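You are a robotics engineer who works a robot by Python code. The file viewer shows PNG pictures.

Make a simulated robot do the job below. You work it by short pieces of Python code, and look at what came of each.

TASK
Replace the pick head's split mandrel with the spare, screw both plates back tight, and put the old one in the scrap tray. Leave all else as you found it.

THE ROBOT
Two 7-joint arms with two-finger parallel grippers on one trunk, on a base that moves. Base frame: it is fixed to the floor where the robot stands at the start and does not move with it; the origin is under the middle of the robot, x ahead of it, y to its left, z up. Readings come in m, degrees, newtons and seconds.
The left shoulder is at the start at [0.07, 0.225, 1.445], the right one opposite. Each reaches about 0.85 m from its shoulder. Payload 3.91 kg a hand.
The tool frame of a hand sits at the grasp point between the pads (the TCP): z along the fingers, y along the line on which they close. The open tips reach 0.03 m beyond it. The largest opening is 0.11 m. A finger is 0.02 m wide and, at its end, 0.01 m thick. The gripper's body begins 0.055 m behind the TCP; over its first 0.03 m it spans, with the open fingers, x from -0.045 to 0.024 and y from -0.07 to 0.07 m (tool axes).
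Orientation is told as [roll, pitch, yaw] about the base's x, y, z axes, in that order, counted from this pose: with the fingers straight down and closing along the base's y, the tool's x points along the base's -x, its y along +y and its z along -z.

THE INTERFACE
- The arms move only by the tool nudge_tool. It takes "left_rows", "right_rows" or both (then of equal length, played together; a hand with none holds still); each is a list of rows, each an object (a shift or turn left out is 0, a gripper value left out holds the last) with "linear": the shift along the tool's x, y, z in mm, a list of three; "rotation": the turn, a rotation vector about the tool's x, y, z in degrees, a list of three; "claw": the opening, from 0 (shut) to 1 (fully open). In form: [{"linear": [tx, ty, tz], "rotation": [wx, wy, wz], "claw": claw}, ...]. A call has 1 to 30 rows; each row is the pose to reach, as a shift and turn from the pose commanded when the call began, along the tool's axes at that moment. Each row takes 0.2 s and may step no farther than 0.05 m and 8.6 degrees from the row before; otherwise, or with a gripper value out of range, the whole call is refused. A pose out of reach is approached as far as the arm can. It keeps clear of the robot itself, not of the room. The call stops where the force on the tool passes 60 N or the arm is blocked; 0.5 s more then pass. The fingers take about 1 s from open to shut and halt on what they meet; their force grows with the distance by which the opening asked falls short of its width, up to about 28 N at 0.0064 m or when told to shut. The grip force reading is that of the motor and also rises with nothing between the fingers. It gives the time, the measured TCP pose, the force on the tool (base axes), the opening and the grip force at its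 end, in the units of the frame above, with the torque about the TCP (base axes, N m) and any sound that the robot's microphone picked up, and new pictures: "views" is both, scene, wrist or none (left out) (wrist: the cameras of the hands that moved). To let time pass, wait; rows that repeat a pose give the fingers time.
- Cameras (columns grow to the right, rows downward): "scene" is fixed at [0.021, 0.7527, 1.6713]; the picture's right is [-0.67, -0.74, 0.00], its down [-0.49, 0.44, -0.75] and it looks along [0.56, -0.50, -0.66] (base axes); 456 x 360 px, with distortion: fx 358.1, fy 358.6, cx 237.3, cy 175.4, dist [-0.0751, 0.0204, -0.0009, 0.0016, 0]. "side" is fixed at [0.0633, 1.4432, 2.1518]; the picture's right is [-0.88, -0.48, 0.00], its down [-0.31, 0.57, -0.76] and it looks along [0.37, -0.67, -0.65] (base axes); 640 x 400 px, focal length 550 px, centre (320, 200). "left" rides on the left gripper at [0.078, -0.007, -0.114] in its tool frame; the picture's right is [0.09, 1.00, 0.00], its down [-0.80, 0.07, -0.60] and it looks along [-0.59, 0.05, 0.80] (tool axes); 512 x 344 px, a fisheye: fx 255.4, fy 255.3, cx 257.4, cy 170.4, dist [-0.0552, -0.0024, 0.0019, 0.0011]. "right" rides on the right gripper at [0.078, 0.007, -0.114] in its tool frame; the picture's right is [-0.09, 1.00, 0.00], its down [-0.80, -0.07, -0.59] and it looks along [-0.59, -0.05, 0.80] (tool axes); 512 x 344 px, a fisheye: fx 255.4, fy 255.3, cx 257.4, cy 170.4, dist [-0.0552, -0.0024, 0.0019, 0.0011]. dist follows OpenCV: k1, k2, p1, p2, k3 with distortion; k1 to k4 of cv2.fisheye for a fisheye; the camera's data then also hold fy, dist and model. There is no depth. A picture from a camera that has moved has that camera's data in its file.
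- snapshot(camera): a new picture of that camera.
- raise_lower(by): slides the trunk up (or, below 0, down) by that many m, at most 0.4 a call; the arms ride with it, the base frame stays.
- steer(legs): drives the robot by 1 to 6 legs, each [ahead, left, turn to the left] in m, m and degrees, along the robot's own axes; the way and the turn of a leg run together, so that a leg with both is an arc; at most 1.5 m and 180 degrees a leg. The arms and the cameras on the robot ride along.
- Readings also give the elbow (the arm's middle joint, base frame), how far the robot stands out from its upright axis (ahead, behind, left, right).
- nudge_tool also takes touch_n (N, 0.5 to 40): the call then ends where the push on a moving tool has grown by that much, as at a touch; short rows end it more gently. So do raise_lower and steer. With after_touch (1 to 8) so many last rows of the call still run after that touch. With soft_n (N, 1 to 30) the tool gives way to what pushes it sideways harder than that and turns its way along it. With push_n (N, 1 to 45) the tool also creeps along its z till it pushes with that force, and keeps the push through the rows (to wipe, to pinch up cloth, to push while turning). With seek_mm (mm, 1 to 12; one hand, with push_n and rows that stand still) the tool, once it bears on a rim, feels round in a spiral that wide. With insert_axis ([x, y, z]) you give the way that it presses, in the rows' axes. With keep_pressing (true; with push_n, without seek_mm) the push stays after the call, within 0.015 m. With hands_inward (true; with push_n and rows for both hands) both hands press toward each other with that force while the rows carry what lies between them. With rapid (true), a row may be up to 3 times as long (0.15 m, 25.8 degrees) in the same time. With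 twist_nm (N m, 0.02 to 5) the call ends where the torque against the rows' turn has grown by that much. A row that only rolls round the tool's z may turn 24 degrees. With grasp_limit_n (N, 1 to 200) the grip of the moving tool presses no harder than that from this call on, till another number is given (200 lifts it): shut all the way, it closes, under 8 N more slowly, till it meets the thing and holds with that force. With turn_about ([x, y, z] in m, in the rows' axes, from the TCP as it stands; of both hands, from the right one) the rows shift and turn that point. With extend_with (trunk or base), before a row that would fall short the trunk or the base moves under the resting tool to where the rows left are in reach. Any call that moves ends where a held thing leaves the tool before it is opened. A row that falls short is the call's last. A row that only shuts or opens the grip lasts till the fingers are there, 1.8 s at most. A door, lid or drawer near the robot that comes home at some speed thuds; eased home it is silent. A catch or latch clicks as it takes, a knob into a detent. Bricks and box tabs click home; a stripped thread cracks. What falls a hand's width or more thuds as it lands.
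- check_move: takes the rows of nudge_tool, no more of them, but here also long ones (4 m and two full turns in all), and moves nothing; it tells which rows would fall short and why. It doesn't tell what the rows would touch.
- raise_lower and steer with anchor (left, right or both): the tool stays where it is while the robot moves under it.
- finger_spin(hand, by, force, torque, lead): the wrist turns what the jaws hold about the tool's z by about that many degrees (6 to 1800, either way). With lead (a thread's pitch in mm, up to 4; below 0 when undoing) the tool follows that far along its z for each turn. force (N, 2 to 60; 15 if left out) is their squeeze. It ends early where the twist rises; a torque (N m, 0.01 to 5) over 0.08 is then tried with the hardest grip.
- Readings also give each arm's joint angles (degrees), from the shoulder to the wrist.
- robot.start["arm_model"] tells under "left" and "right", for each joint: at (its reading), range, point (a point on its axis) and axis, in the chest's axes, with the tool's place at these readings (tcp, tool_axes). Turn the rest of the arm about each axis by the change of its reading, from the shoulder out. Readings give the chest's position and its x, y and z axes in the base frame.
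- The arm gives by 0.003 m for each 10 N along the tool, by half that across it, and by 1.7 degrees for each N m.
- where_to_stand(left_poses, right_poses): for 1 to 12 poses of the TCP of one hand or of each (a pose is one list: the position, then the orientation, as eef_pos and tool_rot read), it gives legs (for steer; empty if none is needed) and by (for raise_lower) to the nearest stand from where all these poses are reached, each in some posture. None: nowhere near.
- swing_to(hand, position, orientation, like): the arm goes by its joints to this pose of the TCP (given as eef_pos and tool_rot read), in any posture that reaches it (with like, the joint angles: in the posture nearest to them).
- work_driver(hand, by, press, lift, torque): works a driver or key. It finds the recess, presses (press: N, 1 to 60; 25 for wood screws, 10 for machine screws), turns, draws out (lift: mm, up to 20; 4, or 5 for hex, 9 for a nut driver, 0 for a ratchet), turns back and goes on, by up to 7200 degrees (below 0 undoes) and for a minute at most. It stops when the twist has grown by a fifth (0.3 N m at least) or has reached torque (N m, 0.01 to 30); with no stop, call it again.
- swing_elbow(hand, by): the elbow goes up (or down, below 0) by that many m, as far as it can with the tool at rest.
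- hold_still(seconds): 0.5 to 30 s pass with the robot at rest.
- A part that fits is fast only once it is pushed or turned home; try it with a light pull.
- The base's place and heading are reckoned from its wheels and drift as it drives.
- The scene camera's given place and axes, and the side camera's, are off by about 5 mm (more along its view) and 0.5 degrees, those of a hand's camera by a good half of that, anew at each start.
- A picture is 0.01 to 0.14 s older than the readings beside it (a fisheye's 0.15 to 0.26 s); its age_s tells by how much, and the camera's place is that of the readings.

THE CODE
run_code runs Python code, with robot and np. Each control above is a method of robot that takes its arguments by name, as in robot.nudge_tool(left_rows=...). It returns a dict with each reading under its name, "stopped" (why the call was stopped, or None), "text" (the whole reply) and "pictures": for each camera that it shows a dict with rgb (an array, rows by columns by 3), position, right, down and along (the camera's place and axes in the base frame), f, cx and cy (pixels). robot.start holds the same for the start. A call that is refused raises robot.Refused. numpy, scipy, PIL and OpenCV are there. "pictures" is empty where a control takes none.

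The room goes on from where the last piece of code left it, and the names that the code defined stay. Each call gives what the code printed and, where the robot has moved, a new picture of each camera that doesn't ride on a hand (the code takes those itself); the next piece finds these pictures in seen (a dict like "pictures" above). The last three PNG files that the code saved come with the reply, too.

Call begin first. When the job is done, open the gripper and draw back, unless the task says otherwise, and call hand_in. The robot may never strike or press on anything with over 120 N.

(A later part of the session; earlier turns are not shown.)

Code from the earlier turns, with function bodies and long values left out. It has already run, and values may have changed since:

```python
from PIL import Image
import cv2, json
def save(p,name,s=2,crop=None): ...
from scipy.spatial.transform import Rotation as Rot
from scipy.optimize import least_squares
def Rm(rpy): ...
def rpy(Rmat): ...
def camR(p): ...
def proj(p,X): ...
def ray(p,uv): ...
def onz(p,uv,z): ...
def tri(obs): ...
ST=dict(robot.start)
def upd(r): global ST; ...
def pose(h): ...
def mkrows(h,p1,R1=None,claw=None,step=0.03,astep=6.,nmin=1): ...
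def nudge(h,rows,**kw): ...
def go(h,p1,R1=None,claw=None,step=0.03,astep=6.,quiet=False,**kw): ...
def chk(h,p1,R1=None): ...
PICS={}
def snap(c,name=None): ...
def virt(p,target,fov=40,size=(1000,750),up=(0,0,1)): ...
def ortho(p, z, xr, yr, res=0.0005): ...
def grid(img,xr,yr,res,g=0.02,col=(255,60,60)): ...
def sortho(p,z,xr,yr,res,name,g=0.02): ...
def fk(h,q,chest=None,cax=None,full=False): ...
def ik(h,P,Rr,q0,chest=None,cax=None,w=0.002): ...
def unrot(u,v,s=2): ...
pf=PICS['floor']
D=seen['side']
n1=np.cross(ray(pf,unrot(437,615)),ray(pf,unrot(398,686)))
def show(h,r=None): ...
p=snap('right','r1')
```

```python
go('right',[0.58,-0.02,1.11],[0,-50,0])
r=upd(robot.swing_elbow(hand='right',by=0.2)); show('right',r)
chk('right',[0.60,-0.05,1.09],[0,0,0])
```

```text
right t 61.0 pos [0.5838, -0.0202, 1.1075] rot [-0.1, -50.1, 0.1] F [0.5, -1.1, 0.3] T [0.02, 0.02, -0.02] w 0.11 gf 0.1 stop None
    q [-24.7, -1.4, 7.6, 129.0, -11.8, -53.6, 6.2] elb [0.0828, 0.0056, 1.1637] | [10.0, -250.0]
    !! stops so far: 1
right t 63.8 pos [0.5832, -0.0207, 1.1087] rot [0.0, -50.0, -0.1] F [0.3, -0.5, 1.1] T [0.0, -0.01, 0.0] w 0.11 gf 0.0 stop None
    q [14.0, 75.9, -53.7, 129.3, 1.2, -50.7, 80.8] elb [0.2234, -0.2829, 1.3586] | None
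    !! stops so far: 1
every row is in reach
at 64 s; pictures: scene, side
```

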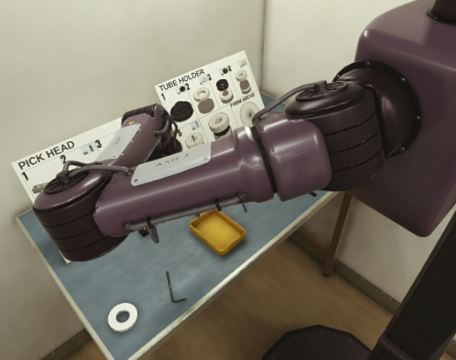

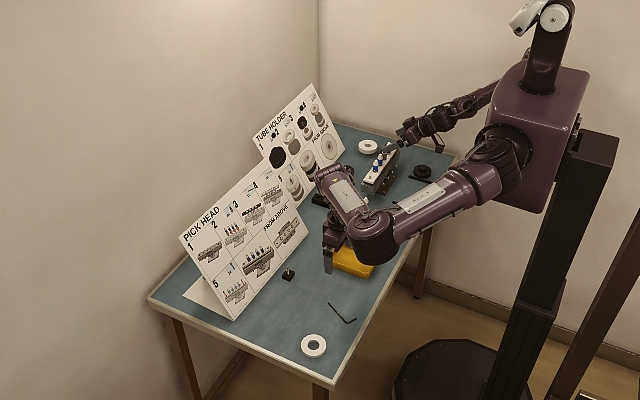

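```python
go('right',[0.60,-0.05,1.09],[0,0,0])
print(ST['stands out'])
go('right',[0.66,-0.08,1.06],[0,0,0])
p=snap('right','r2'); save(p['rgb'][::-1,::-1],'a.png',2)
pf=PICS['floor']
for uv in [(812,440),(808,560),(806,640)]: print(onz(pf,unrot(*uv),0))
for uv in [(829,440),(826,560),(818,640)]: print(onz(pf,unrot(*uv),0.08))
```

```text
right t 66.6 pos [0.6014, -0.0486, 1.0881] rot [0.0, -0.2, -0.1] F [-0.1, 0.2, -0.6] T [-0.04, 0.01, -0.02] w 0.11 gf 0.1 stop None
    q [71.4, 53.8, -81.3, 94.0, -84.0, -11.5, 128.8] elb [0.3767, -0.226, 1.3882] | [40.0, -310.0]
    !! stops so far: 1
[0.547, 0.265, 0.535, 0.527]
right t 67.8 pos [0.6581, -0.0795, 1.061] rot [0.0, 0.1, -0.1] F [-0.7, 0.0, 0.7] T [-0.02, 0.04, -0.02] w 0.11 gf 0.1 stop None
    q [81.5, 46.9, -98.3, 76.3, -74.6, -2.3, 119.5] elb [0.4069, -0.2019, 1.4044] | [60.0, -310.0]
    !! stops so far: 1
[ 0.4377 -0.4076  0.    ]
[ 0.0825 -0.4265  0.    ]
[-0.1831 -0.4734 -0.    ]
[ 0.4316 -0.4182  0.08  ]
[ 0.0914 -0.4407  0.08  ]
[-0.1591 -0.4647  0.08  ]
at 68 s; pictures: scene, side, a.png
```

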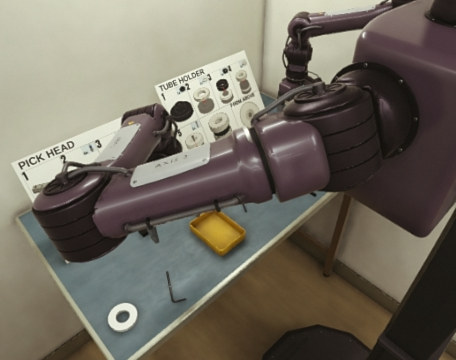

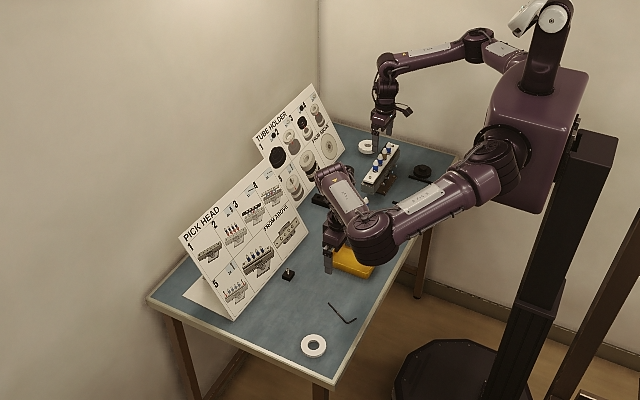

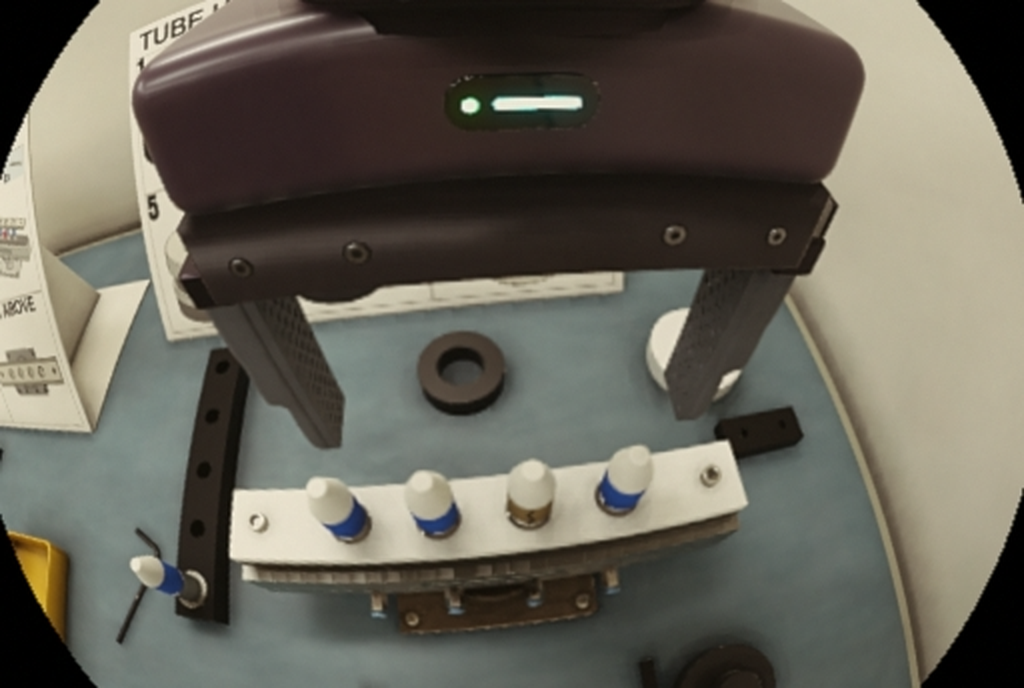

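```python
POSE={}
def snap(c,name=None):
    if c in('left','right'): upd(robot.hold_still(seconds=0.5))
    p=robot.snapshot(camera=c)['pictures'][c]
    if c in('left','right'): p['tcp'],p['R']=pose(c); p['hand']=c
    if name: PICS[name]=p
    return p
views=[('c0',[0.66,-0.08,1.06],[0,0,0]),('c1',[0.66,0.02,1.06],[0,0,0]),('c2',[0.66,-0.17,1.06],[0,0,0]),('c3',[0.65,-0.02,1.07],[0,0,90]),('c4',[0.65,-0.10,1.07],[0,0,90]),('c5',[0.63,-0.08,1.06],[0,0,175]),('c6',[0.63,0.0,1.06],[0,0,180])]
for n,P,o in views:
    r=go('right',P,o,astep=8)
    if r['stopped']: break
    snap('right',n)
def sheet(names,fn,cols=2,s=1.5):
    ims=[cv2.resize(PICS[n]['rgb'],None,fx=s,fy=s,interpolation=cv2.INTER_CUBIC) for n in names]
    while len(ims)%cols: ims.append(np.zeros_like(ims[0]))
    Image.fromarray(np.vstack([np.hstack(ims[i:i+cols]) for i in range(0,len(ims),cols)])).save(fn)
sheet(['c1','c2','c3','c4','c5','c6'],'a.png')
```

```text
right t 69.1 pos [0.6598, -0.0814, 1.0588] rot [0.0, 0.1, -0.1] F [0.2, 0.0, 0.3] T [0.0, 0.05, 0.03] w 0.11 gf 0.0 stop None
    q [81.3, 46.6, -98.3, 75.5, -74.3, -2.3, 119.0] elb [0.4092, -0.2004, 1.4044] | [60.0, -310.0]
    !! stops so far: 1
right t 71.0 pos [0.66, 0.0213, 1.0615] rot [0.1, 0.2, 0.3] F [-0.1, -1.1, 0.0] T [-0.04, 0.01, -0.05] w 0.11 gf 0.2 stop None
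    q [82.2, 35.6, -99.7, 77.7, -74.6, -3.3, 132.0] elb [0.4458, -0.1562, 1.4052] | [40.0, -320.0]
    !! stops so far: 1
right t 74.0 pos [0.6575, -0.1709, 1.0589] rot [-0.1, -0.2, -0.2] F [-0.4, -0.1, 0.0] T [-0.02, 0.01, 0.0] w 0.11 gf 0.0 stop None
    q [82.7, 52.9, -102.1, 69.2, -71.3, 1.8, 107.2] elb [0.3824, -0.2236, 1.4153] | [70.0, -290.0]
    !! stops so far: 1
right t 77.9 pos [0.6499, -0.0186, 1.0714] rot [0.2, -0.1, 90.2] F [0.4, 0.3, -0.2] T [0.0, 0.0, -0.02] w 0.11 gf 0.0 stop None
    q [90.3, 40.6, -111.9, 82.7, -68.3, 3.0, 42.4] elb [0.4308, -0.1765, 1.4429] | [130.0, -230.0]
    !! stops so far: 1
right t 80.1 pos [0.6512, -0.0995, 1.0692] rot [-0.2, 0.2, 90.1] F [0.9, -0.6, -0.1] T [-0.03, -0.01, 0.0] w 0.11 gf 0.1 stop None
    q [90.7, 48.5, -113.3, 79.6, -67.5, 4.2, 31.7] elb [0.4025, -0.2106, 1.442] | [150.0, -210.0]
    !! stops so far: 1
right t 83.2 pos [0.627, -0.0816, 1.0595] rot [-0.2, 0.0, 174.8] F [0.2, -0.4, -0.2] T [0.0, 0.0, 0.02] w 0.11 gf 0.1 stop None
    q [98.6, 47.8, -126.0, 88.1, -60.3, 6.6, -44.5] elb [0.4035, -0.208, 1.4649] | [230.0, -130.0]
    !! stops so far: 1
right t 85.3 pos [0.63, 0.0016, 1.064] rot [0.1, 0.3, -179.9] F [-0.7, -0.5, -0.5] T [0.03, 0.0, 0.01] w 0.11 gf 0.0 stop None
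    q [96.6, 38.5, -121.9, 89.7, -62.1, 4.9, -39.1] elb [0.4353, -0.1705, 1.4634] | [220.0, -140.0]
    !! stops so far: 1
at 86 s; pictures: scene, side, a.png
```

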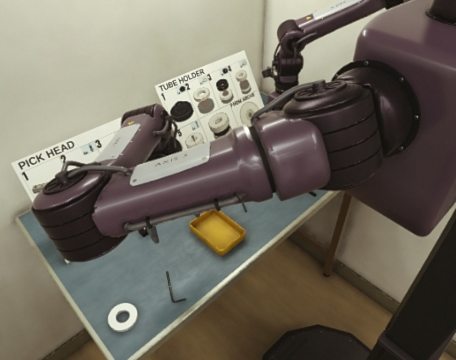

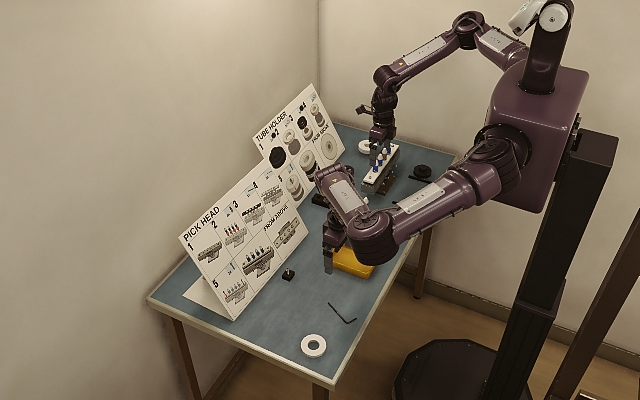

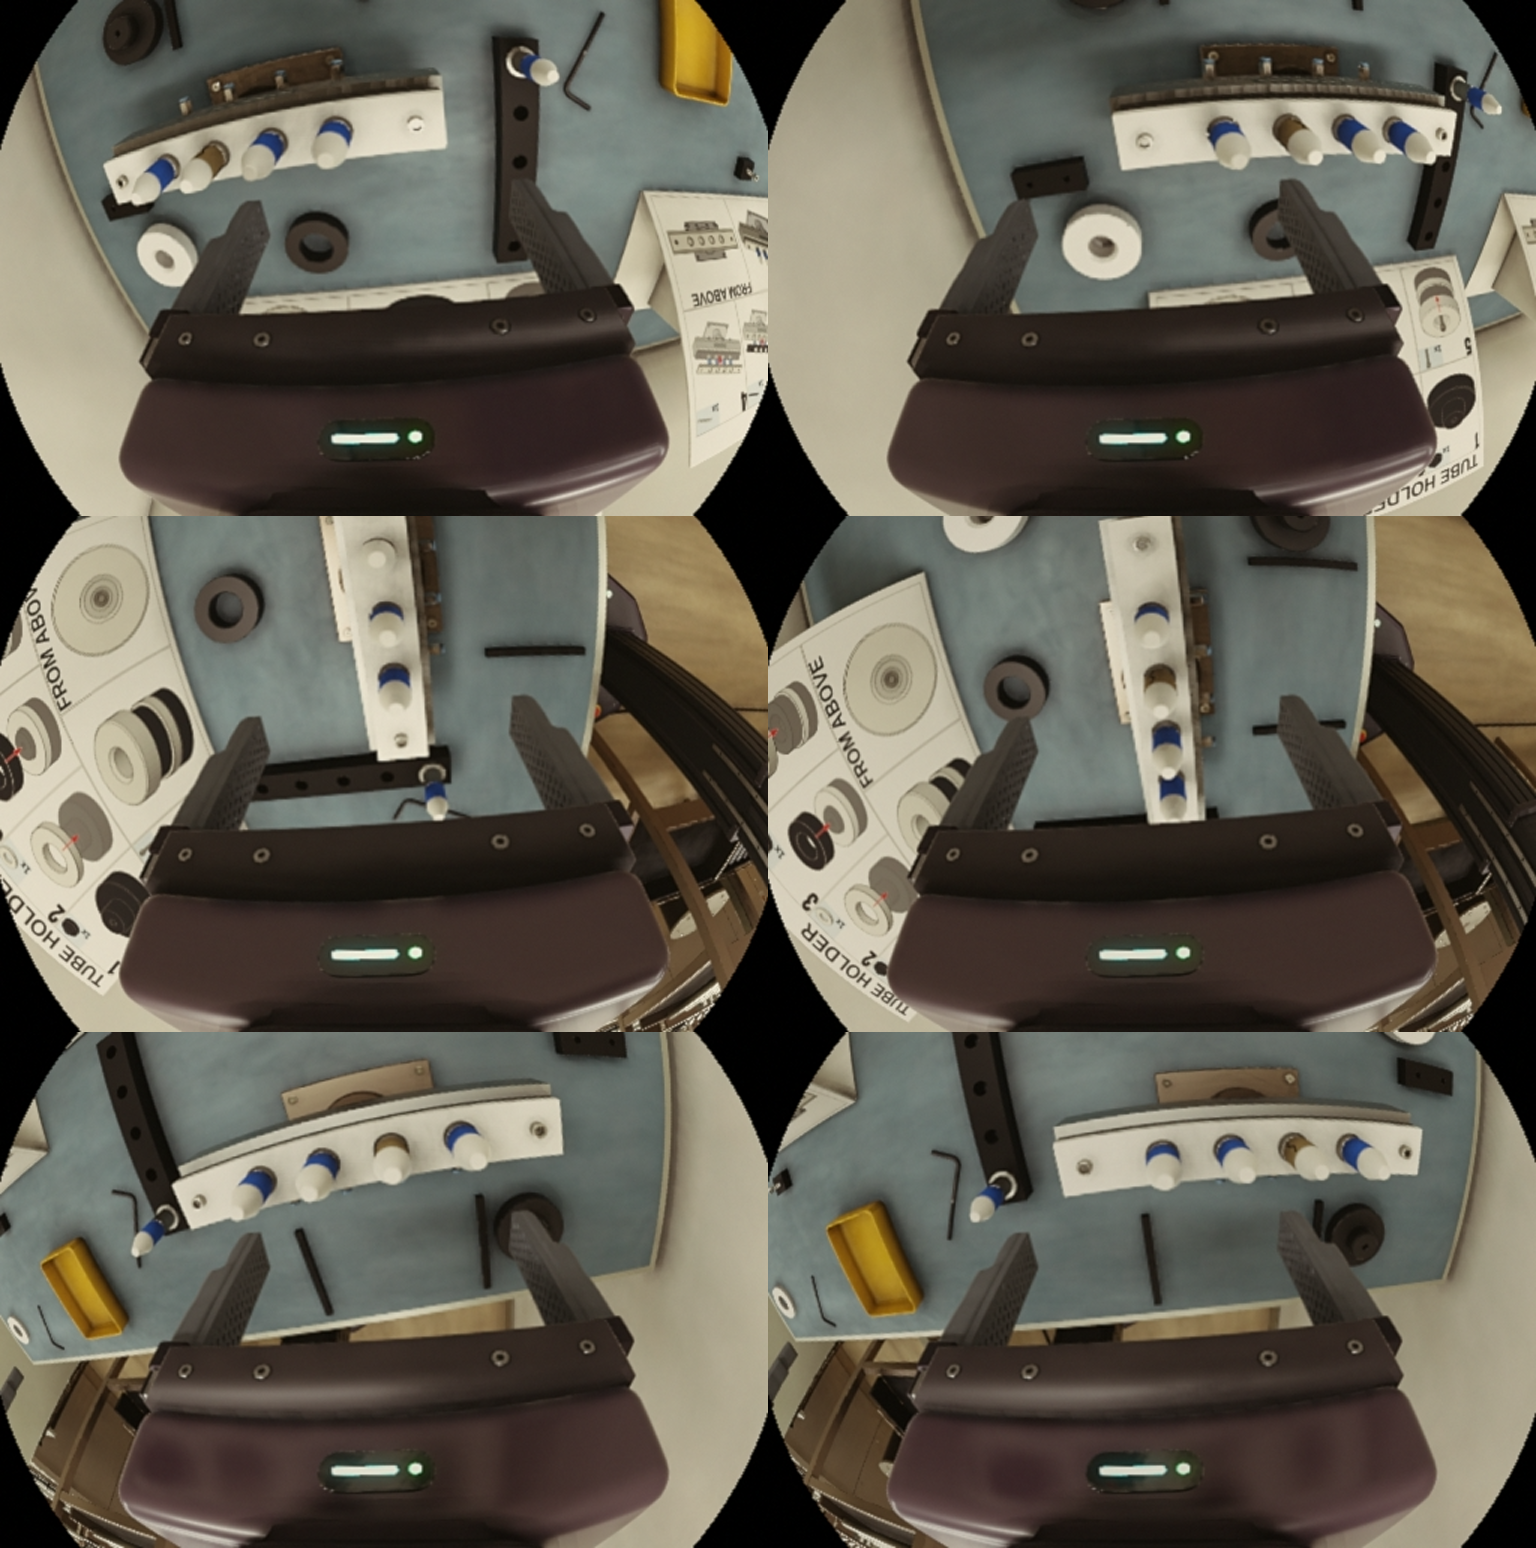

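```python
def sh(u,v,s=1.5): return ((u%768+0.5)/s-0.5,(v%516+0.5)/s-0.5)
F0={'sL':{'c1':(417,123),'c2':(1441,133),'c3':(401,740),'c5':(199,1200),'c6':(1085,1166)},
'sR':{'c1':(123,181),'c2':(1145,141),'c4':(1141,543),'c5':(539,1130),'c6':(1406,1151)},
'pLF':{'c1':(443,89),'c3':(429,755),'c5':(193,1229),'c6':(1064,1196)},
'pLB':{'c1':(446,148),'c3':(380,759),'c5':(172,1185),'c6':(1056,1141)},
'pRF':{'c1':(104,161),'c2':(1113,113),'c5':(563,1155),'c6':(1418,1174)},
'pRB':{'c1':(116,204),'c2':(1122,171),'c5':(561,1098),'c6':(1421,1128)},
'm1':{'c1':(328,160),'c2':(1427,156),'c3':(398,706),'c5':(240,1213),'c6':(1166,1182)},
'm2':{'c1':(254,173),'c2':(1378,157),'c3':(388,640),'c5':(312,1195),'c6':(1249,1176)},
'm3':{'c1':(189,186),'c2':(1315,158),'c3':(378,553),'c5':(397,1177),'c6':(1321,1173)},
'm4':{'c1':(141,197),'c2':(1238,161),'c5':(479,1164),'c6':(1382,1172)},
'sp':{'c1':(551,77),'c3':(439,816),'c5':(137,1253),'c6':(977,1216)},
'h1':{'c1':(521,113),'c3':(388,777),'c5':(135,1133),'c6':(991,1137)},
'h2':{'c1':(520,162),'c3':(344,781),'c5':(122,1092),'c6':(982,1088)},
'rL1':{'c3':(487,652),'c4':(1254,729),'c5':(299,1229),'c6':(1146,1214)},
'rL0':{'c3':(584,650),'c4':(1345,723),'c5':(330,1313),'c6':(1158,1303)},
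'rR1':{'c1':(178,48),'c4':(1249,561),'c5':(480,1195),'c6':(1318,1200)},
}
FP={}
for k,o in F0.items():
    X,e=tri([(PICS[n],sh(*uv)) for n,uv in o.items()]); FP[k]=X; print(k,X,e)
def patches(names,keys,fn,half=0.012,res=0.00015,pics=None):
    rows=[]
    for k in keys:
        X=FP[k] if isinstance(k,str) else k; row=[]
        for n in names:
            p=cal(PICS[n])
            im=ortho(p,X[2],(X[0]-half,X[0]+half),(X[1]-half,X[1]+half),res)[:int(2*half/res),:int(2*half/res)].copy()
            c=int(round(half/res)); 
            for a,b in [((c,0),(c,12)),((c,2*c-12),(c,2*c)),((0,c),(12,c)),((2*c-12,c),(2*c,c))]: cv2.line(im,a,b,(255,0,0),1)
            im[c,c]=(255,0,0); cv2.circle(im,(c,c),1,(255,0,0),1)
            im[0]=0; im[:,0]=0
            row.append(im)
        rows.append(np.hstack(row))
    Image.fromarray(np.vstack(rows)).save(fn)
HE={'left':np.zeros(6),'right':np.zeros(6)}
def cal(p,x=None):
    if 'hand' not in p: return p
    x=HE[p['hand']] if x is None else x
    q=dict(p); Rc=camR(p); u,s,vt=np.linalg.svd(Rc); Rc=u@vt
    q['position']=p['position']+p['R']@x[:3]
    Rn=Rc@Rot.from_rotvec(x[3:6]).as_matrix()
    q['right'],q['down'],q['along']=Rn.T
    return q
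CN=['c0','c1','c2','c3','c4','c5','c6']
patches(CN,['sL','sR','pLF','pLB','pRF','pRB','h1','h2'],'a.png')
for n in CN:
    p=PICS[n]; print(n,p['R'].T@(p['position']-p['tcp']),p['R'].T@p['along'])
```

```text
sL [0.6446 0.0399 0.9618] [[-1.1, -2.1], [1.1, 0.8], [-0.3, -1.9], [-1.4, 0.3], [-0.2, -1.0]]
sR [ 0.6517 -0.1735  0.963 ] [[-1.2, -1.7], [2.5, -0.1], [-0.3, -0.7], [-0.7, -1.5], [1.1, -0.5]]
pLF [0.6256 0.056  0.9603] [[-0.9, -1.4], [-0.4, -1.1], [-2.4, 0.3], [0.6, -0.2]]
pLB [0.6614 0.0555 0.9626] [[-1.8, -1.6], [-1.1, -0.6], [-1.5, -0.2], [-1.0, 0.9]]
pRF [ 0.6336 -0.1914  0.9586] [[-1.0, -1.1], [1.3, -0.1], [-0.3, -1.4], [0.5, -0.2]]
pRB [ 0.67   -0.1901  0.9608] [[0.4, -1.8], [1.7, -0.6], [-0.7, -0.7], [2.8, -0.4]]
m1 [ 0.6457 -0.0074  1.0042] [[-3.5, -3.8], [2.9, -0.3], [-1.4, -1.9], [-3.1, -1.3], [0.7, -2.0]]
m2 [ 0.6473 -0.0465  1.0059] [[-4.0, -2.9], [3.5, -0.4], [-1.0, -3.8], [-4.4, -1.7], [-0.3, -2.1]]
m3 [ 0.6485 -0.0874  1.0051] [[-3.4, -3.1], [1.9, -1.2], [-1.0, 0.7], [-3.8, -2.4], [2.4, -2.0]]
m4 [ 0.6499 -0.1266  1.0038] [[-3.4, -2.7], [3.6, -1.1], [-2.3, -4.0], [1.9, -1.7]]
sp [0.6174 0.125  0.9528] [[-1.3, -1.8], [-0.3, -0.3], [-1.9, -0.3], [0.5, 0.2]]
h1 [0.6723 0.1341 0.88  ] [[1.1, 6.2], [-8.0, -0.3], [7.2, 20.3], [-2.0, -9.6]]
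h2 [0.7171 0.1349 0.8795] [[0.3, 5.5], [-7.6, -0.7], [6.3, 19.6], [-2.5, -9.3]]
rL1 [0.561  0.0142 0.8617] [[-0.6, -1.1], [-0.2, -0.1], [-0.6, 0.8], [-0.4, 0.3]]
rL0 [0.458  0.0114 0.8617] [[-0.0, -0.5], [-0.2, -0.2], [-0.4, 0.5], [-0.1, -0.0]]
rR1 [ 0.5692 -0.1516  0.8659] [[0.4, -1.2], [-0.9, 0.1], [-1.2, -0.0], [1.8, -0.0]]
c0 [ 0.0782  0.0074 -0.1148] [-0.5922 -0.052   0.8041]
c1 [ 0.0788  0.0077 -0.1141] [-0.5934 -0.0534  0.803 ]
c2 [ 0.0794  0.0072 -0.1155] [-0.593  -0.0528  0.8035]
c3 [ 0.0785  0.0069 -0.1138] [-0.5926 -0.0501  0.804 ]
c4 [ 0.0786  0.0073 -0.1145] [-0.5934 -0.0488  0.8034]
c5 [ 0.0776  0.0064 -0.1132] [-0.5913 -0.0524  0.8048]
c6 [ 0.079   0.0084 -0.1124] [-0.5924 -0.0538  0.8037]
at 86 s; pictures: a.png
```

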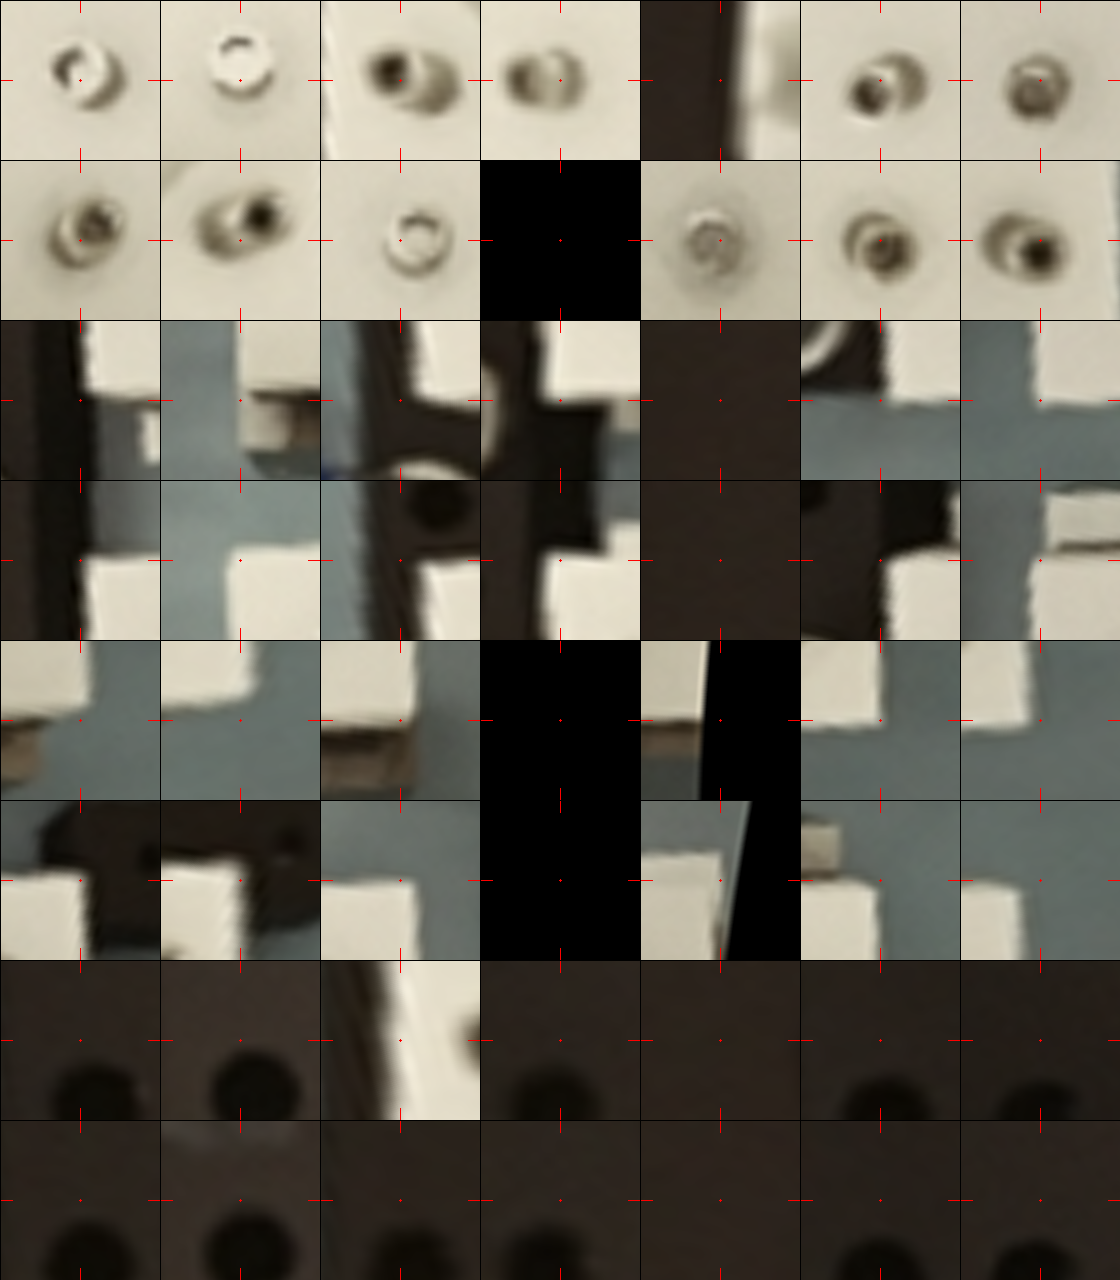

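```python
def pick2uv(k,n,u,v,half=0.012,res=0.00015):
    X=FP[k]; return proj(cal(PICS[n]),[X[0]+half-v*res,X[1]+half-u*res,X[2]])[0]
PK={'sL':{'c0':(76,71),'c1':(80,62),'c2':(72,73),'c3':(47,80),'c5':(71,95),'c6':(77,97)},
'sR':{'c0':(97,65),'c1':(102,57),'c2':(100,72),'c4':(72,83),'c5':(86,90),'c6':(78,93)},
'pLF':{'c0':(88,76),'c1':(78,69),'c2':(100,78),'c3':(60,82),'c5':(89,83),'c6':(77,84)},
'pLB':{'c0':(87,77),'c1':(68,69),'c2':(102,84),'c3':(65,78),'c5':(88,77),'c6':(71,81)},
'pRF':{'c0':(92,68),'c1':(97,59),'c2':(94,81),'c5':(83,85),'c6':(72,84)},
'pRB':{'c0':(86,73),'c1':(82,62),'c2':(94,82),'c5':(76,86),'c6':(61,87)}}
OBS={k:{n:pick2uv(k,n,*uv) for n,uv in o.items()} for k,o in PK.items()}
for k in ['rL1','rL0','rR1','sp']: OBS[k]={n:np.array(sh(*uv)) for n,uv in F0[k].items()}
OBS['h1']={'c1':sh(521,113),'c3':sh(388,777),'c5':sh(152,1175),'c6':sh(991,1137)}; OBS['h1'].pop('c5')
def ba(OBS,hand,mode='cam',verbose=True):
    ks=list(OBS); x0=np.r_[HE[hand],np.concatenate([FP[k] for k in ks])]
    def getp(n,x):
        p=PICS[n]
        if mode=='tcp':
            p=dict(p); p['position']=p['tcp']+p['R']@CM[hand][0]; p['right'],p['down'],p['along']=(p['R']@CM[hand][1]).T
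        return cal(p,x)
    def f(x):
        ps={}; r=[]
        for i,k in enumerate(ks):
            for n,uv in OBS[k].items():
                if n not in ps: ps[n]=getp(n,x[:6])
                r.append(proj(ps[n],x[6+3*i:9+3*i])[0]-uv)
        return np.r_[np.concatenate(r),x[:3]/0.003*0.5,x[3:6]/np.radians(0.4)*0.5]
    s=least_squares(f,x0,loss='soft_l1',f_scale=0.7,x_scale=0.001)
    if verbose: print(mode,'rms',np.sqrt(np.mean(s.fun[:-6]**2)),'t mm',s.x[:3]*1000,'r deg',np.degrees(s.x[3:6]))
    return s.x[:6],{k:s.x[6+3*i:9+3*i] for i,k in enumerate(ks)}
CM={}
CM['right']=(np.mean([PICS[n]['R'].T@(PICS[n]['position']-PICS[n]['tcp']) for n in CN],0),Rot.from_matrix([PICS[n]['R'].T@camR(PICS[n]) for n in CN]).mean().as_matrix())
x,P=ba(OBS,'right','tcp'); x,P=ba(OBS,'right','cam')
for k in P: print(k,P[k])
for i in range(4):
    p=snap('right'); print(p['tcp'],p['position'],p['R'].T@(p['position']-p['tcp']))
```

```text
tcp rms 0.6205418850637562 t mm [ 1.933  -0.0176  1.5883] r deg [ 0.1266 -0.0433  0.2997]
cam rms 0.5660551900227799 t mm [1.9205 0.5794 0.4189] r deg [ 0.0485 -0.2614  0.487 ]
sL [0.6451 0.0402 0.9626]
sR [ 0.6507 -0.1752  0.9627]
pLF [0.6263 0.0574 0.9563]
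pLB [0.6631 0.058  0.9568]
pRF [ 0.6326 -0.1936  0.9558]
pRB [ 0.6692 -0.1925  0.9566]
rL1 [0.5609 0.0152 0.8568]
rL0 [0.4563 0.0135 0.8566]
rR1 [ 0.567  -0.1533  0.8599]
sp [0.6184 0.1293 0.946 ]
h1 [0.6623 0.1324 0.8808]
[0.6298 0.0014 1.0639] [ 0.7084 -0.0067  1.1767] [ 0.079   0.0084 -0.1125]
[0.6298 0.0014 1.0639] [ 0.7084 -0.0067  1.1767] [ 0.079   0.0084 -0.1125]
[0.6298 0.0014 1.0639] [ 0.7084 -0.0067  1.1767] [ 0.079   0.0084 -0.1125]
[0.6298 0.0014 1.0639] [ 0.7084 -0.0067  1.1767] [ 0.079   0.0084 -0.1125]
at 88 s; pictures: scene, side
```

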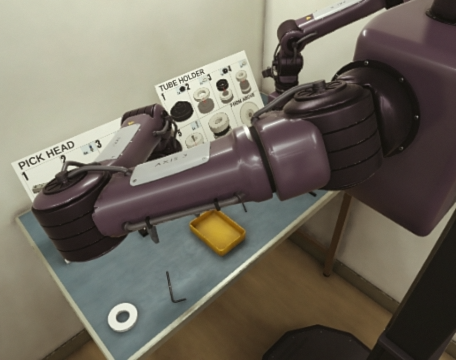

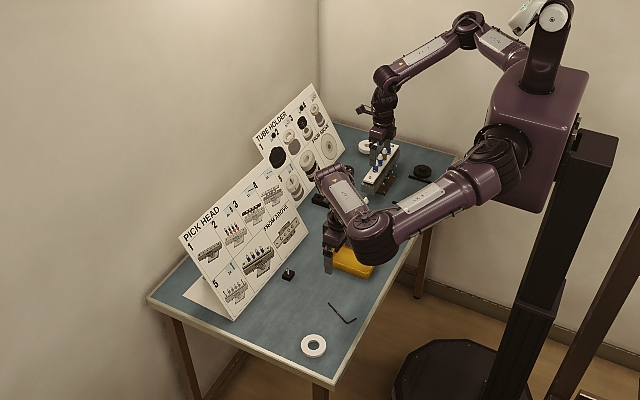

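```python
HE['right']=x; FP.update(P)
def shift(a,b,box):
    g=lambda im: cv2.cvtColor(im,cv2.COLOR_RGB2GRAY).astype(np.float32)[box[1]:box[3],box[0]:box[2]]
    w=np.eye(2,3,dtype=np.float32)
    cc,w=cv2.findTransformECC(g(a['rgb']),g(b['rgb']),w,cv2.MOTION_TRANSLATION,(3,100,1e-6),None,3)
    return w[:,2]
ref=snap('right'); box=(180,50,440,115)
for i,d in enumerate([[10,0,0],[0,10,0],[0,0,-10],[-10,0,0],[0,-10,0],[0,0,5]]):
    nudge('right',[{'linear':d},{'linear':d}]); 
    nudge('right',[{'linear':[-a for a in d]},{'linear':[-a for a in d]}])
    p=snap('right'); print(d,(p['tcp']-ref['tcp'])*1000,ST['right_tool_rot'],(p['position']-ref['position'])*1000,'img',shift(ref,p,box),'pred',proj(p,FP['m2'])[0]-proj(ref,FP['m2'])[0])
```

```text
[10, 0, 0] [ 0.9  0.  -0.2] [0.1, 0.2, -179.9] [-0.8  1.  -0.3] img [0.9189 0.1607] pred [ 0.5308 -0.9047]
[0, 10, 0] [ 0.2 -0.2 -1.2] [0.1, 0.2, -179.9] [-0.4  0.9  0.9] img [-0.0074 -0.6513] pred [-0.087  -1.2112]
[0, 0, -10] [-0.9  0.  -0.2] [0.1, 0.2, -179.9] [-1.3  1.5  1.8] img [ 0.4609 -1.2579] pred [ 0.6231 -2.7246]
[-10, 0, 0] [-0.1 -0.2  0. ] [0.1, 0.2, -179.9] [-0.6  1.5  1.5] img [ 1.2018 -0.7748] pred [ 0.8721 -1.6699]
[0, -10, 0] [-0.2  0.5 -0.4] [0.1, 0.2, -179.9] [-0.9  1.5  1.3] img [ 1.1718 -0.7254] pred [ 0.9129 -1.9631]
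[0, 0, 5] [ 0.2  0.1 -1.3] [0.1, 0.2, -179.9] [-0.4  2.7 -0.4] img [ 1.5388 -0.2448] pred [ 2.7949 -0.6172]
at 100 s; pictures: scene, side
```

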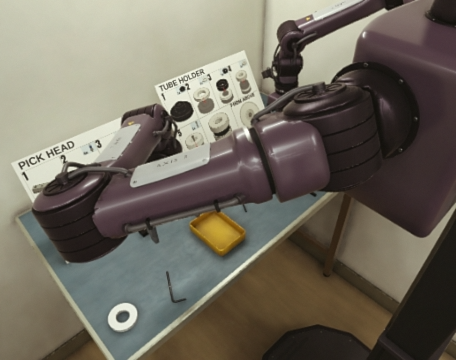

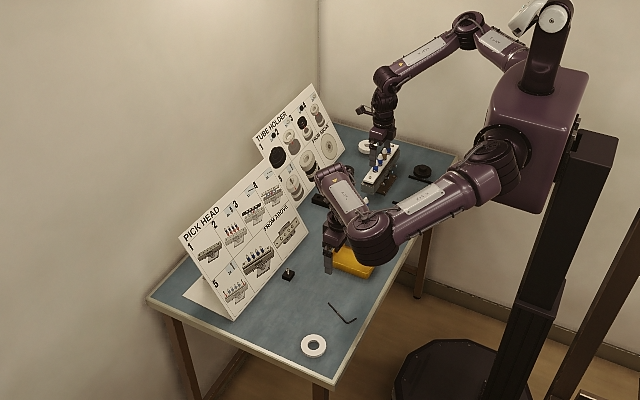

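```python
def fuse(p):
    h=p['hand']
    if h not in CM: return p
    p['tcp_raw']=p['tcp'].copy(); p['pos_raw']=p['position'].copy()
    Rc=camR(p); u,s,vt=np.linalg.svd(Rc); Rc=u@vt
    Rr=Rot.from_matrix([p['R'],Rc@CM[h][1].T]).mean().as_matrix()
    t=0.5*(p['tcp']+p['position']-Rr@CM[h][0])
    p['tcp'],p['R']=t,Rr; p['position']=t+Rr@CM[h][0]; p['right'],p['down'],p['along']=(Rr@CM[h][1]).T
    return p
for n in CN: fuse(PICS[n])
def snap(c,name=None):
    if c in('left','right'): upd(robot.hold_still(seconds=0.5))
    p=robot.snapshot(camera=c)['pictures'][c]
    if c in('left','right'): p['tcp'],p['R']=pose(c); p['hand']=c; fuse(p)
    if name: PICS[name]=p
    return p
x,P=ba(OBS,'right','cam'); HE['right']=x; FP.update(P)
go('right',[0.60,-0.06,1.07],[0,0,90],astep=8,quiet=True)
go('right',[0.56,-0.06,1.07],[0,0,0],astep=8)
chk('right',[0.56,-0.06,1.0],[0,-50,0])
go('right',[0.56,-0.06,1.0],[0,-50,0])
p=snap('right','f1'); save(p['rgb'][::-1,::-1],'a.png',2)
def plane(p,O,U,V,ur,vr,res):
    us=np.arange(ur[0],ur[1],res); vs=np.arange(vr[1],vr[0],-res)
    A,B=np.meshgrid(us,vs); P=np.array(O)+A.reshape(-1,1)*np.array(U)+B.reshape(-1,1)*np.array(V)
    m=proj(p,P).astype(np.float32).reshape(A.shape+(2,))
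    return cv2.remap(p['rgb'],m[...,0],m[...,1],cv2.INTER_CUBIC)
def gplane(p,O,U,V,ur,vr,res,g=0.01,gamma=1.0):
    im=plane(p,O,U,V,ur,vr,res); im=(255*(im/255.)**gamma).astype(np.uint8); col=(255,60,60)
    for v in np.arange(np.ceil(vr[0]/g-1e-9)*g,vr[1],g):
        r=int(round((vr[1]-v)/res)); cv2.putText(im,'%.0f'%(v*1000),(0,r+4),cv2.FONT_HERSHEY_SIMPLEX,0.4,col,1)
        for u in np.arange(np.ceil(ur[0]/g-1e-9)*g,ur[1],g):
            cv2.drawMarker(im,(int(round((u-ur[0])/res)),r),col,cv2.MARKER_CROSS,4,1)
    for u in np.arange(np.ceil(ur[0]/g-1e-9)*g,ur[1],g):
        cv2.putText(im,'%.0f'%(u*1000),(int(round((u-ur[0])/res))-10,12),cv2.FONT_HERSHEY_SIMPLEX,0.4,col,1)
    return im
U=FP['pRF']-FP['pLF']; U[2]=0; U/=np.linalg.norm(U); print(U,np.degrees(np.arctan2(U[0],-U[1])))
O=FP['pLF'].copy(); O[2]=0
Image.fromarray(gplane(cal(p),O,U,[0,0,1],(-0.03,0.28),(0.89,1.03),0.0002,0.01,0.7)).save('b.png')
```

```text
cam rms 0.5279425080871738 t mm [1.9642 0.2113 0.7084] r deg [ 0.0791 -0.1371  0.3882]
right t 105.9 pos [0.5624, -0.0599, 1.0692] rot [0.0, -0.2, 0.0] F [0.7, 0.2, -0.5] T [0.04, -0.02, -0.01] w 0.11 gf 0.0 stop None
    q [84.8, 60.3, -102.9, 104.4, -73.4, -7.0, 133.4] elb [0.3561, -0.2495, 1.4165] | [40.0, -310.0]
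    !! stops so far: 1
every row is in reach
right t 108.6 pos [0.5589, -0.0612, 1.0005] rot [-0.3, -50.0, 0.6] F [-0.1, 0.7, 0.1] T [0.0, 0.01, 0.01] w 0.11 gf 0.1 stop None
    q [60.4, 71.6, -124.3, 115.2, 29.8, -40.6, 80.2] elb [0.2818, -0.2773, 1.3725] | [90.0, -260.0]
    !! stops so far: 1
[ 0.0272 -0.9996  0.    ] 1.55876294757056
at 109 s; pictures: scene, side, a.png, b.png
```

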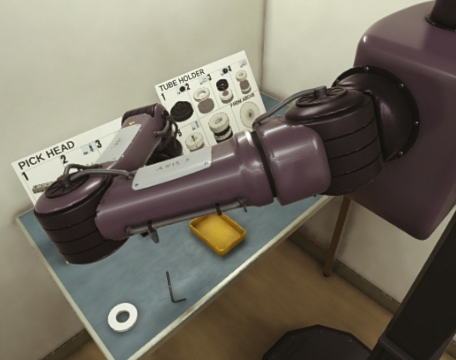

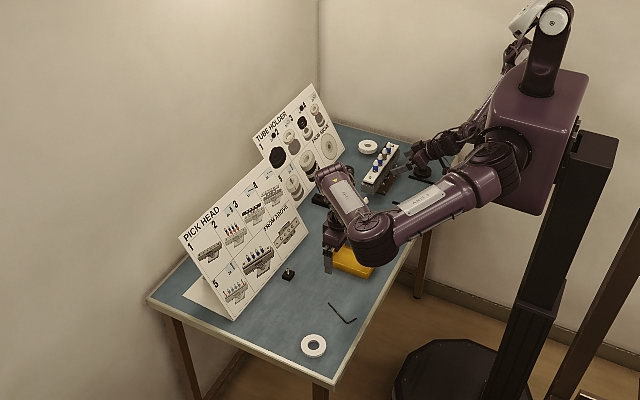

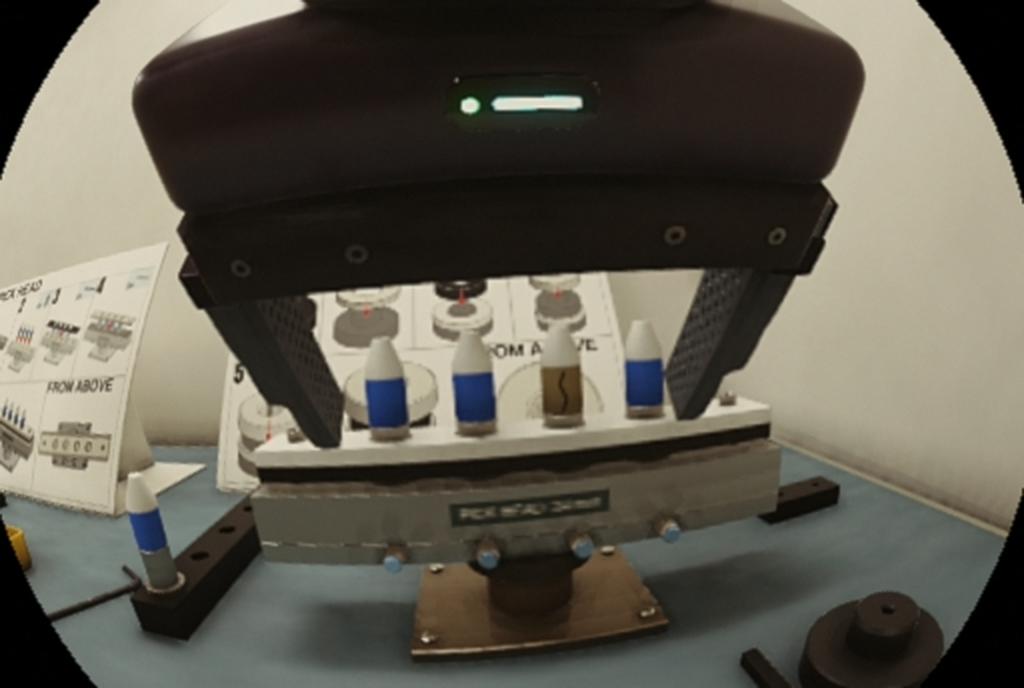

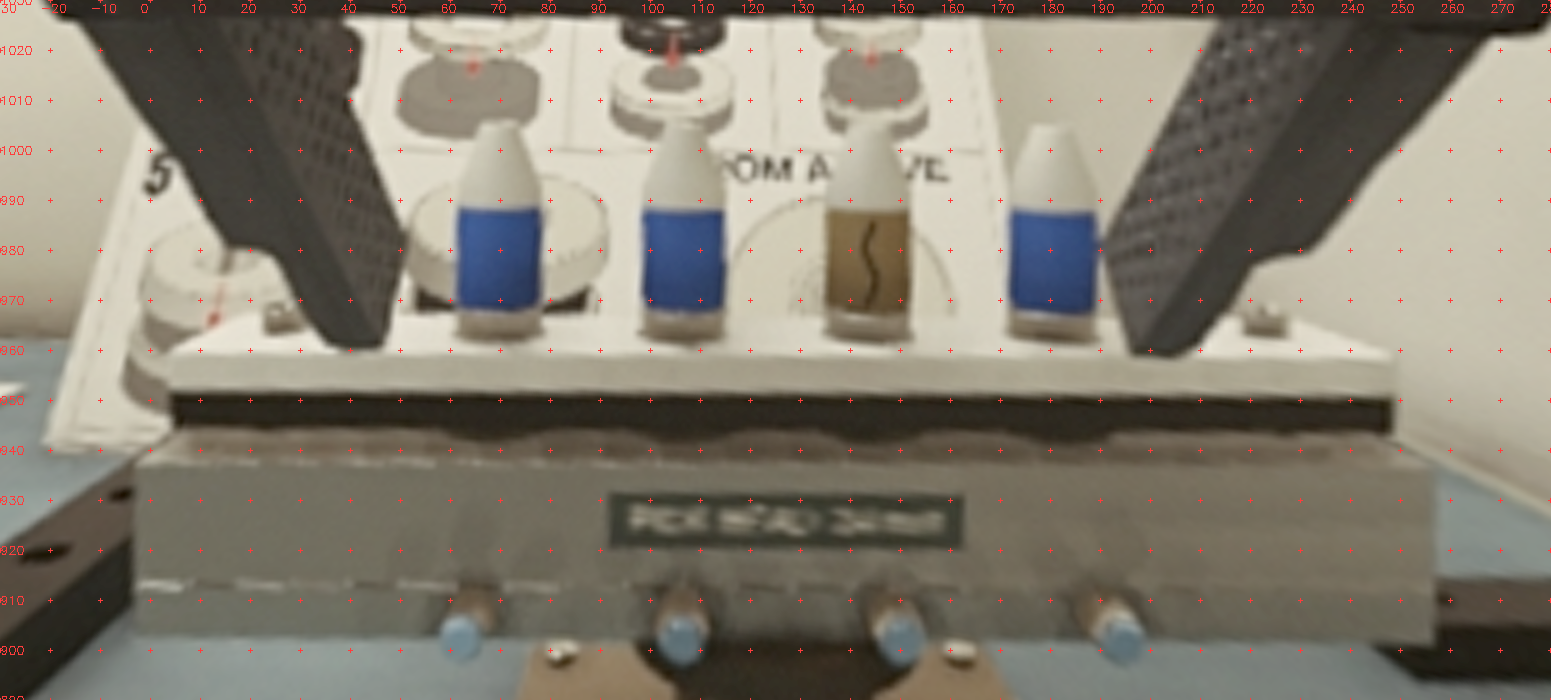

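```python
pc=cal(PICS['f1'])
def pl(u,v): return proj(pc,O+U*u/1000+np.array([0,0,v/1000]))[0]
OBS['pLF']['f1']=pl(4.5,959); OBS['pRF']['f1']=pl(249,958.5); OBS['sR']['f1']=pl(222.7,968); 
OBS['sp']['f1']=unrot(136,475)
x,P=ba(OBS,'right','cam'); HE['right']=x; FP.update(P)
for k in P: print(k,P[k])
go('right',[0.54,-0.06,1.03],[0,0,0],quiet=True)
go('right',[0.52,-0.07,0.98],[0,0,0])
p=snap('right','t1'); sortho(cal(p),0.858,(0.42,0.62),(-0.28,0.08),0.0003,'a.png')
go('right',[0.54,-0.07,1.06],[0,0,0],quiet=True)
go('right',[0.68,-0.19,1.05],[0,0,0])
p=snap('right','t2'); save(p['rgb'][::-1,::-1],'b.png',2)
patches(CN+['t2'],['sL','sR','pLF','pLB','pRF','pRB','m3','sp'],'c.png')
```

```text
cam rms 0.5614193566745227 t mm [ 1.9153  0.2487 -3.8253] r deg [ 0.0861 -0.1392  0.3895]
sL [0.6448 0.0403 0.9667]
sR [ 0.6509 -0.1758  0.9663]
pLF [0.626  0.0571 0.9609]
pLB [0.6628 0.0583 0.9607]
pRF [ 0.6327 -0.1935  0.9604]
pRB [ 0.6694 -0.1926  0.9605]
rL1 [0.5607 0.0148 0.8607]
rL0 [0.4563 0.0127 0.861 ]
rR1 [ 0.5671 -0.1539  0.8636]
sp [0.6176 0.1298 0.9498]
h1 [0.6618 0.1327 0.8849]
right t 112.2 pos [0.5193, -0.0712, 0.9787] rot [0.2, -0.3, 0.2] F [0.0, 0.0, -0.2] T [-0.01, 0.03, 0.02] w 0.11 gf 0.0 stop None
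    q [72.9, 62.1, -107.0, 102.8, -59.5, -14.7, 127.8] elb [0.3435, -0.2518, 1.3839] | [40.0, -310.0]
    !! stops so far: 1
right t 115.6 pos [0.6796, -0.187, 1.05] rot [0.0, 0.1, -0.3] F [0.2, 0.4, -0.1] T [0.0, -0.02, 0.01] w 0.11 gf 0.0 stop None
    q [82.0, 47.7, -103.5, 57.7, -70.6, 5.6, 101.8] elb [0.4035, -0.204, 1.4097] | [80.0, -290.0]
    !! stops so far: 1
at 116 s; pictures: scene, side, a.png, b.png, c.png
```

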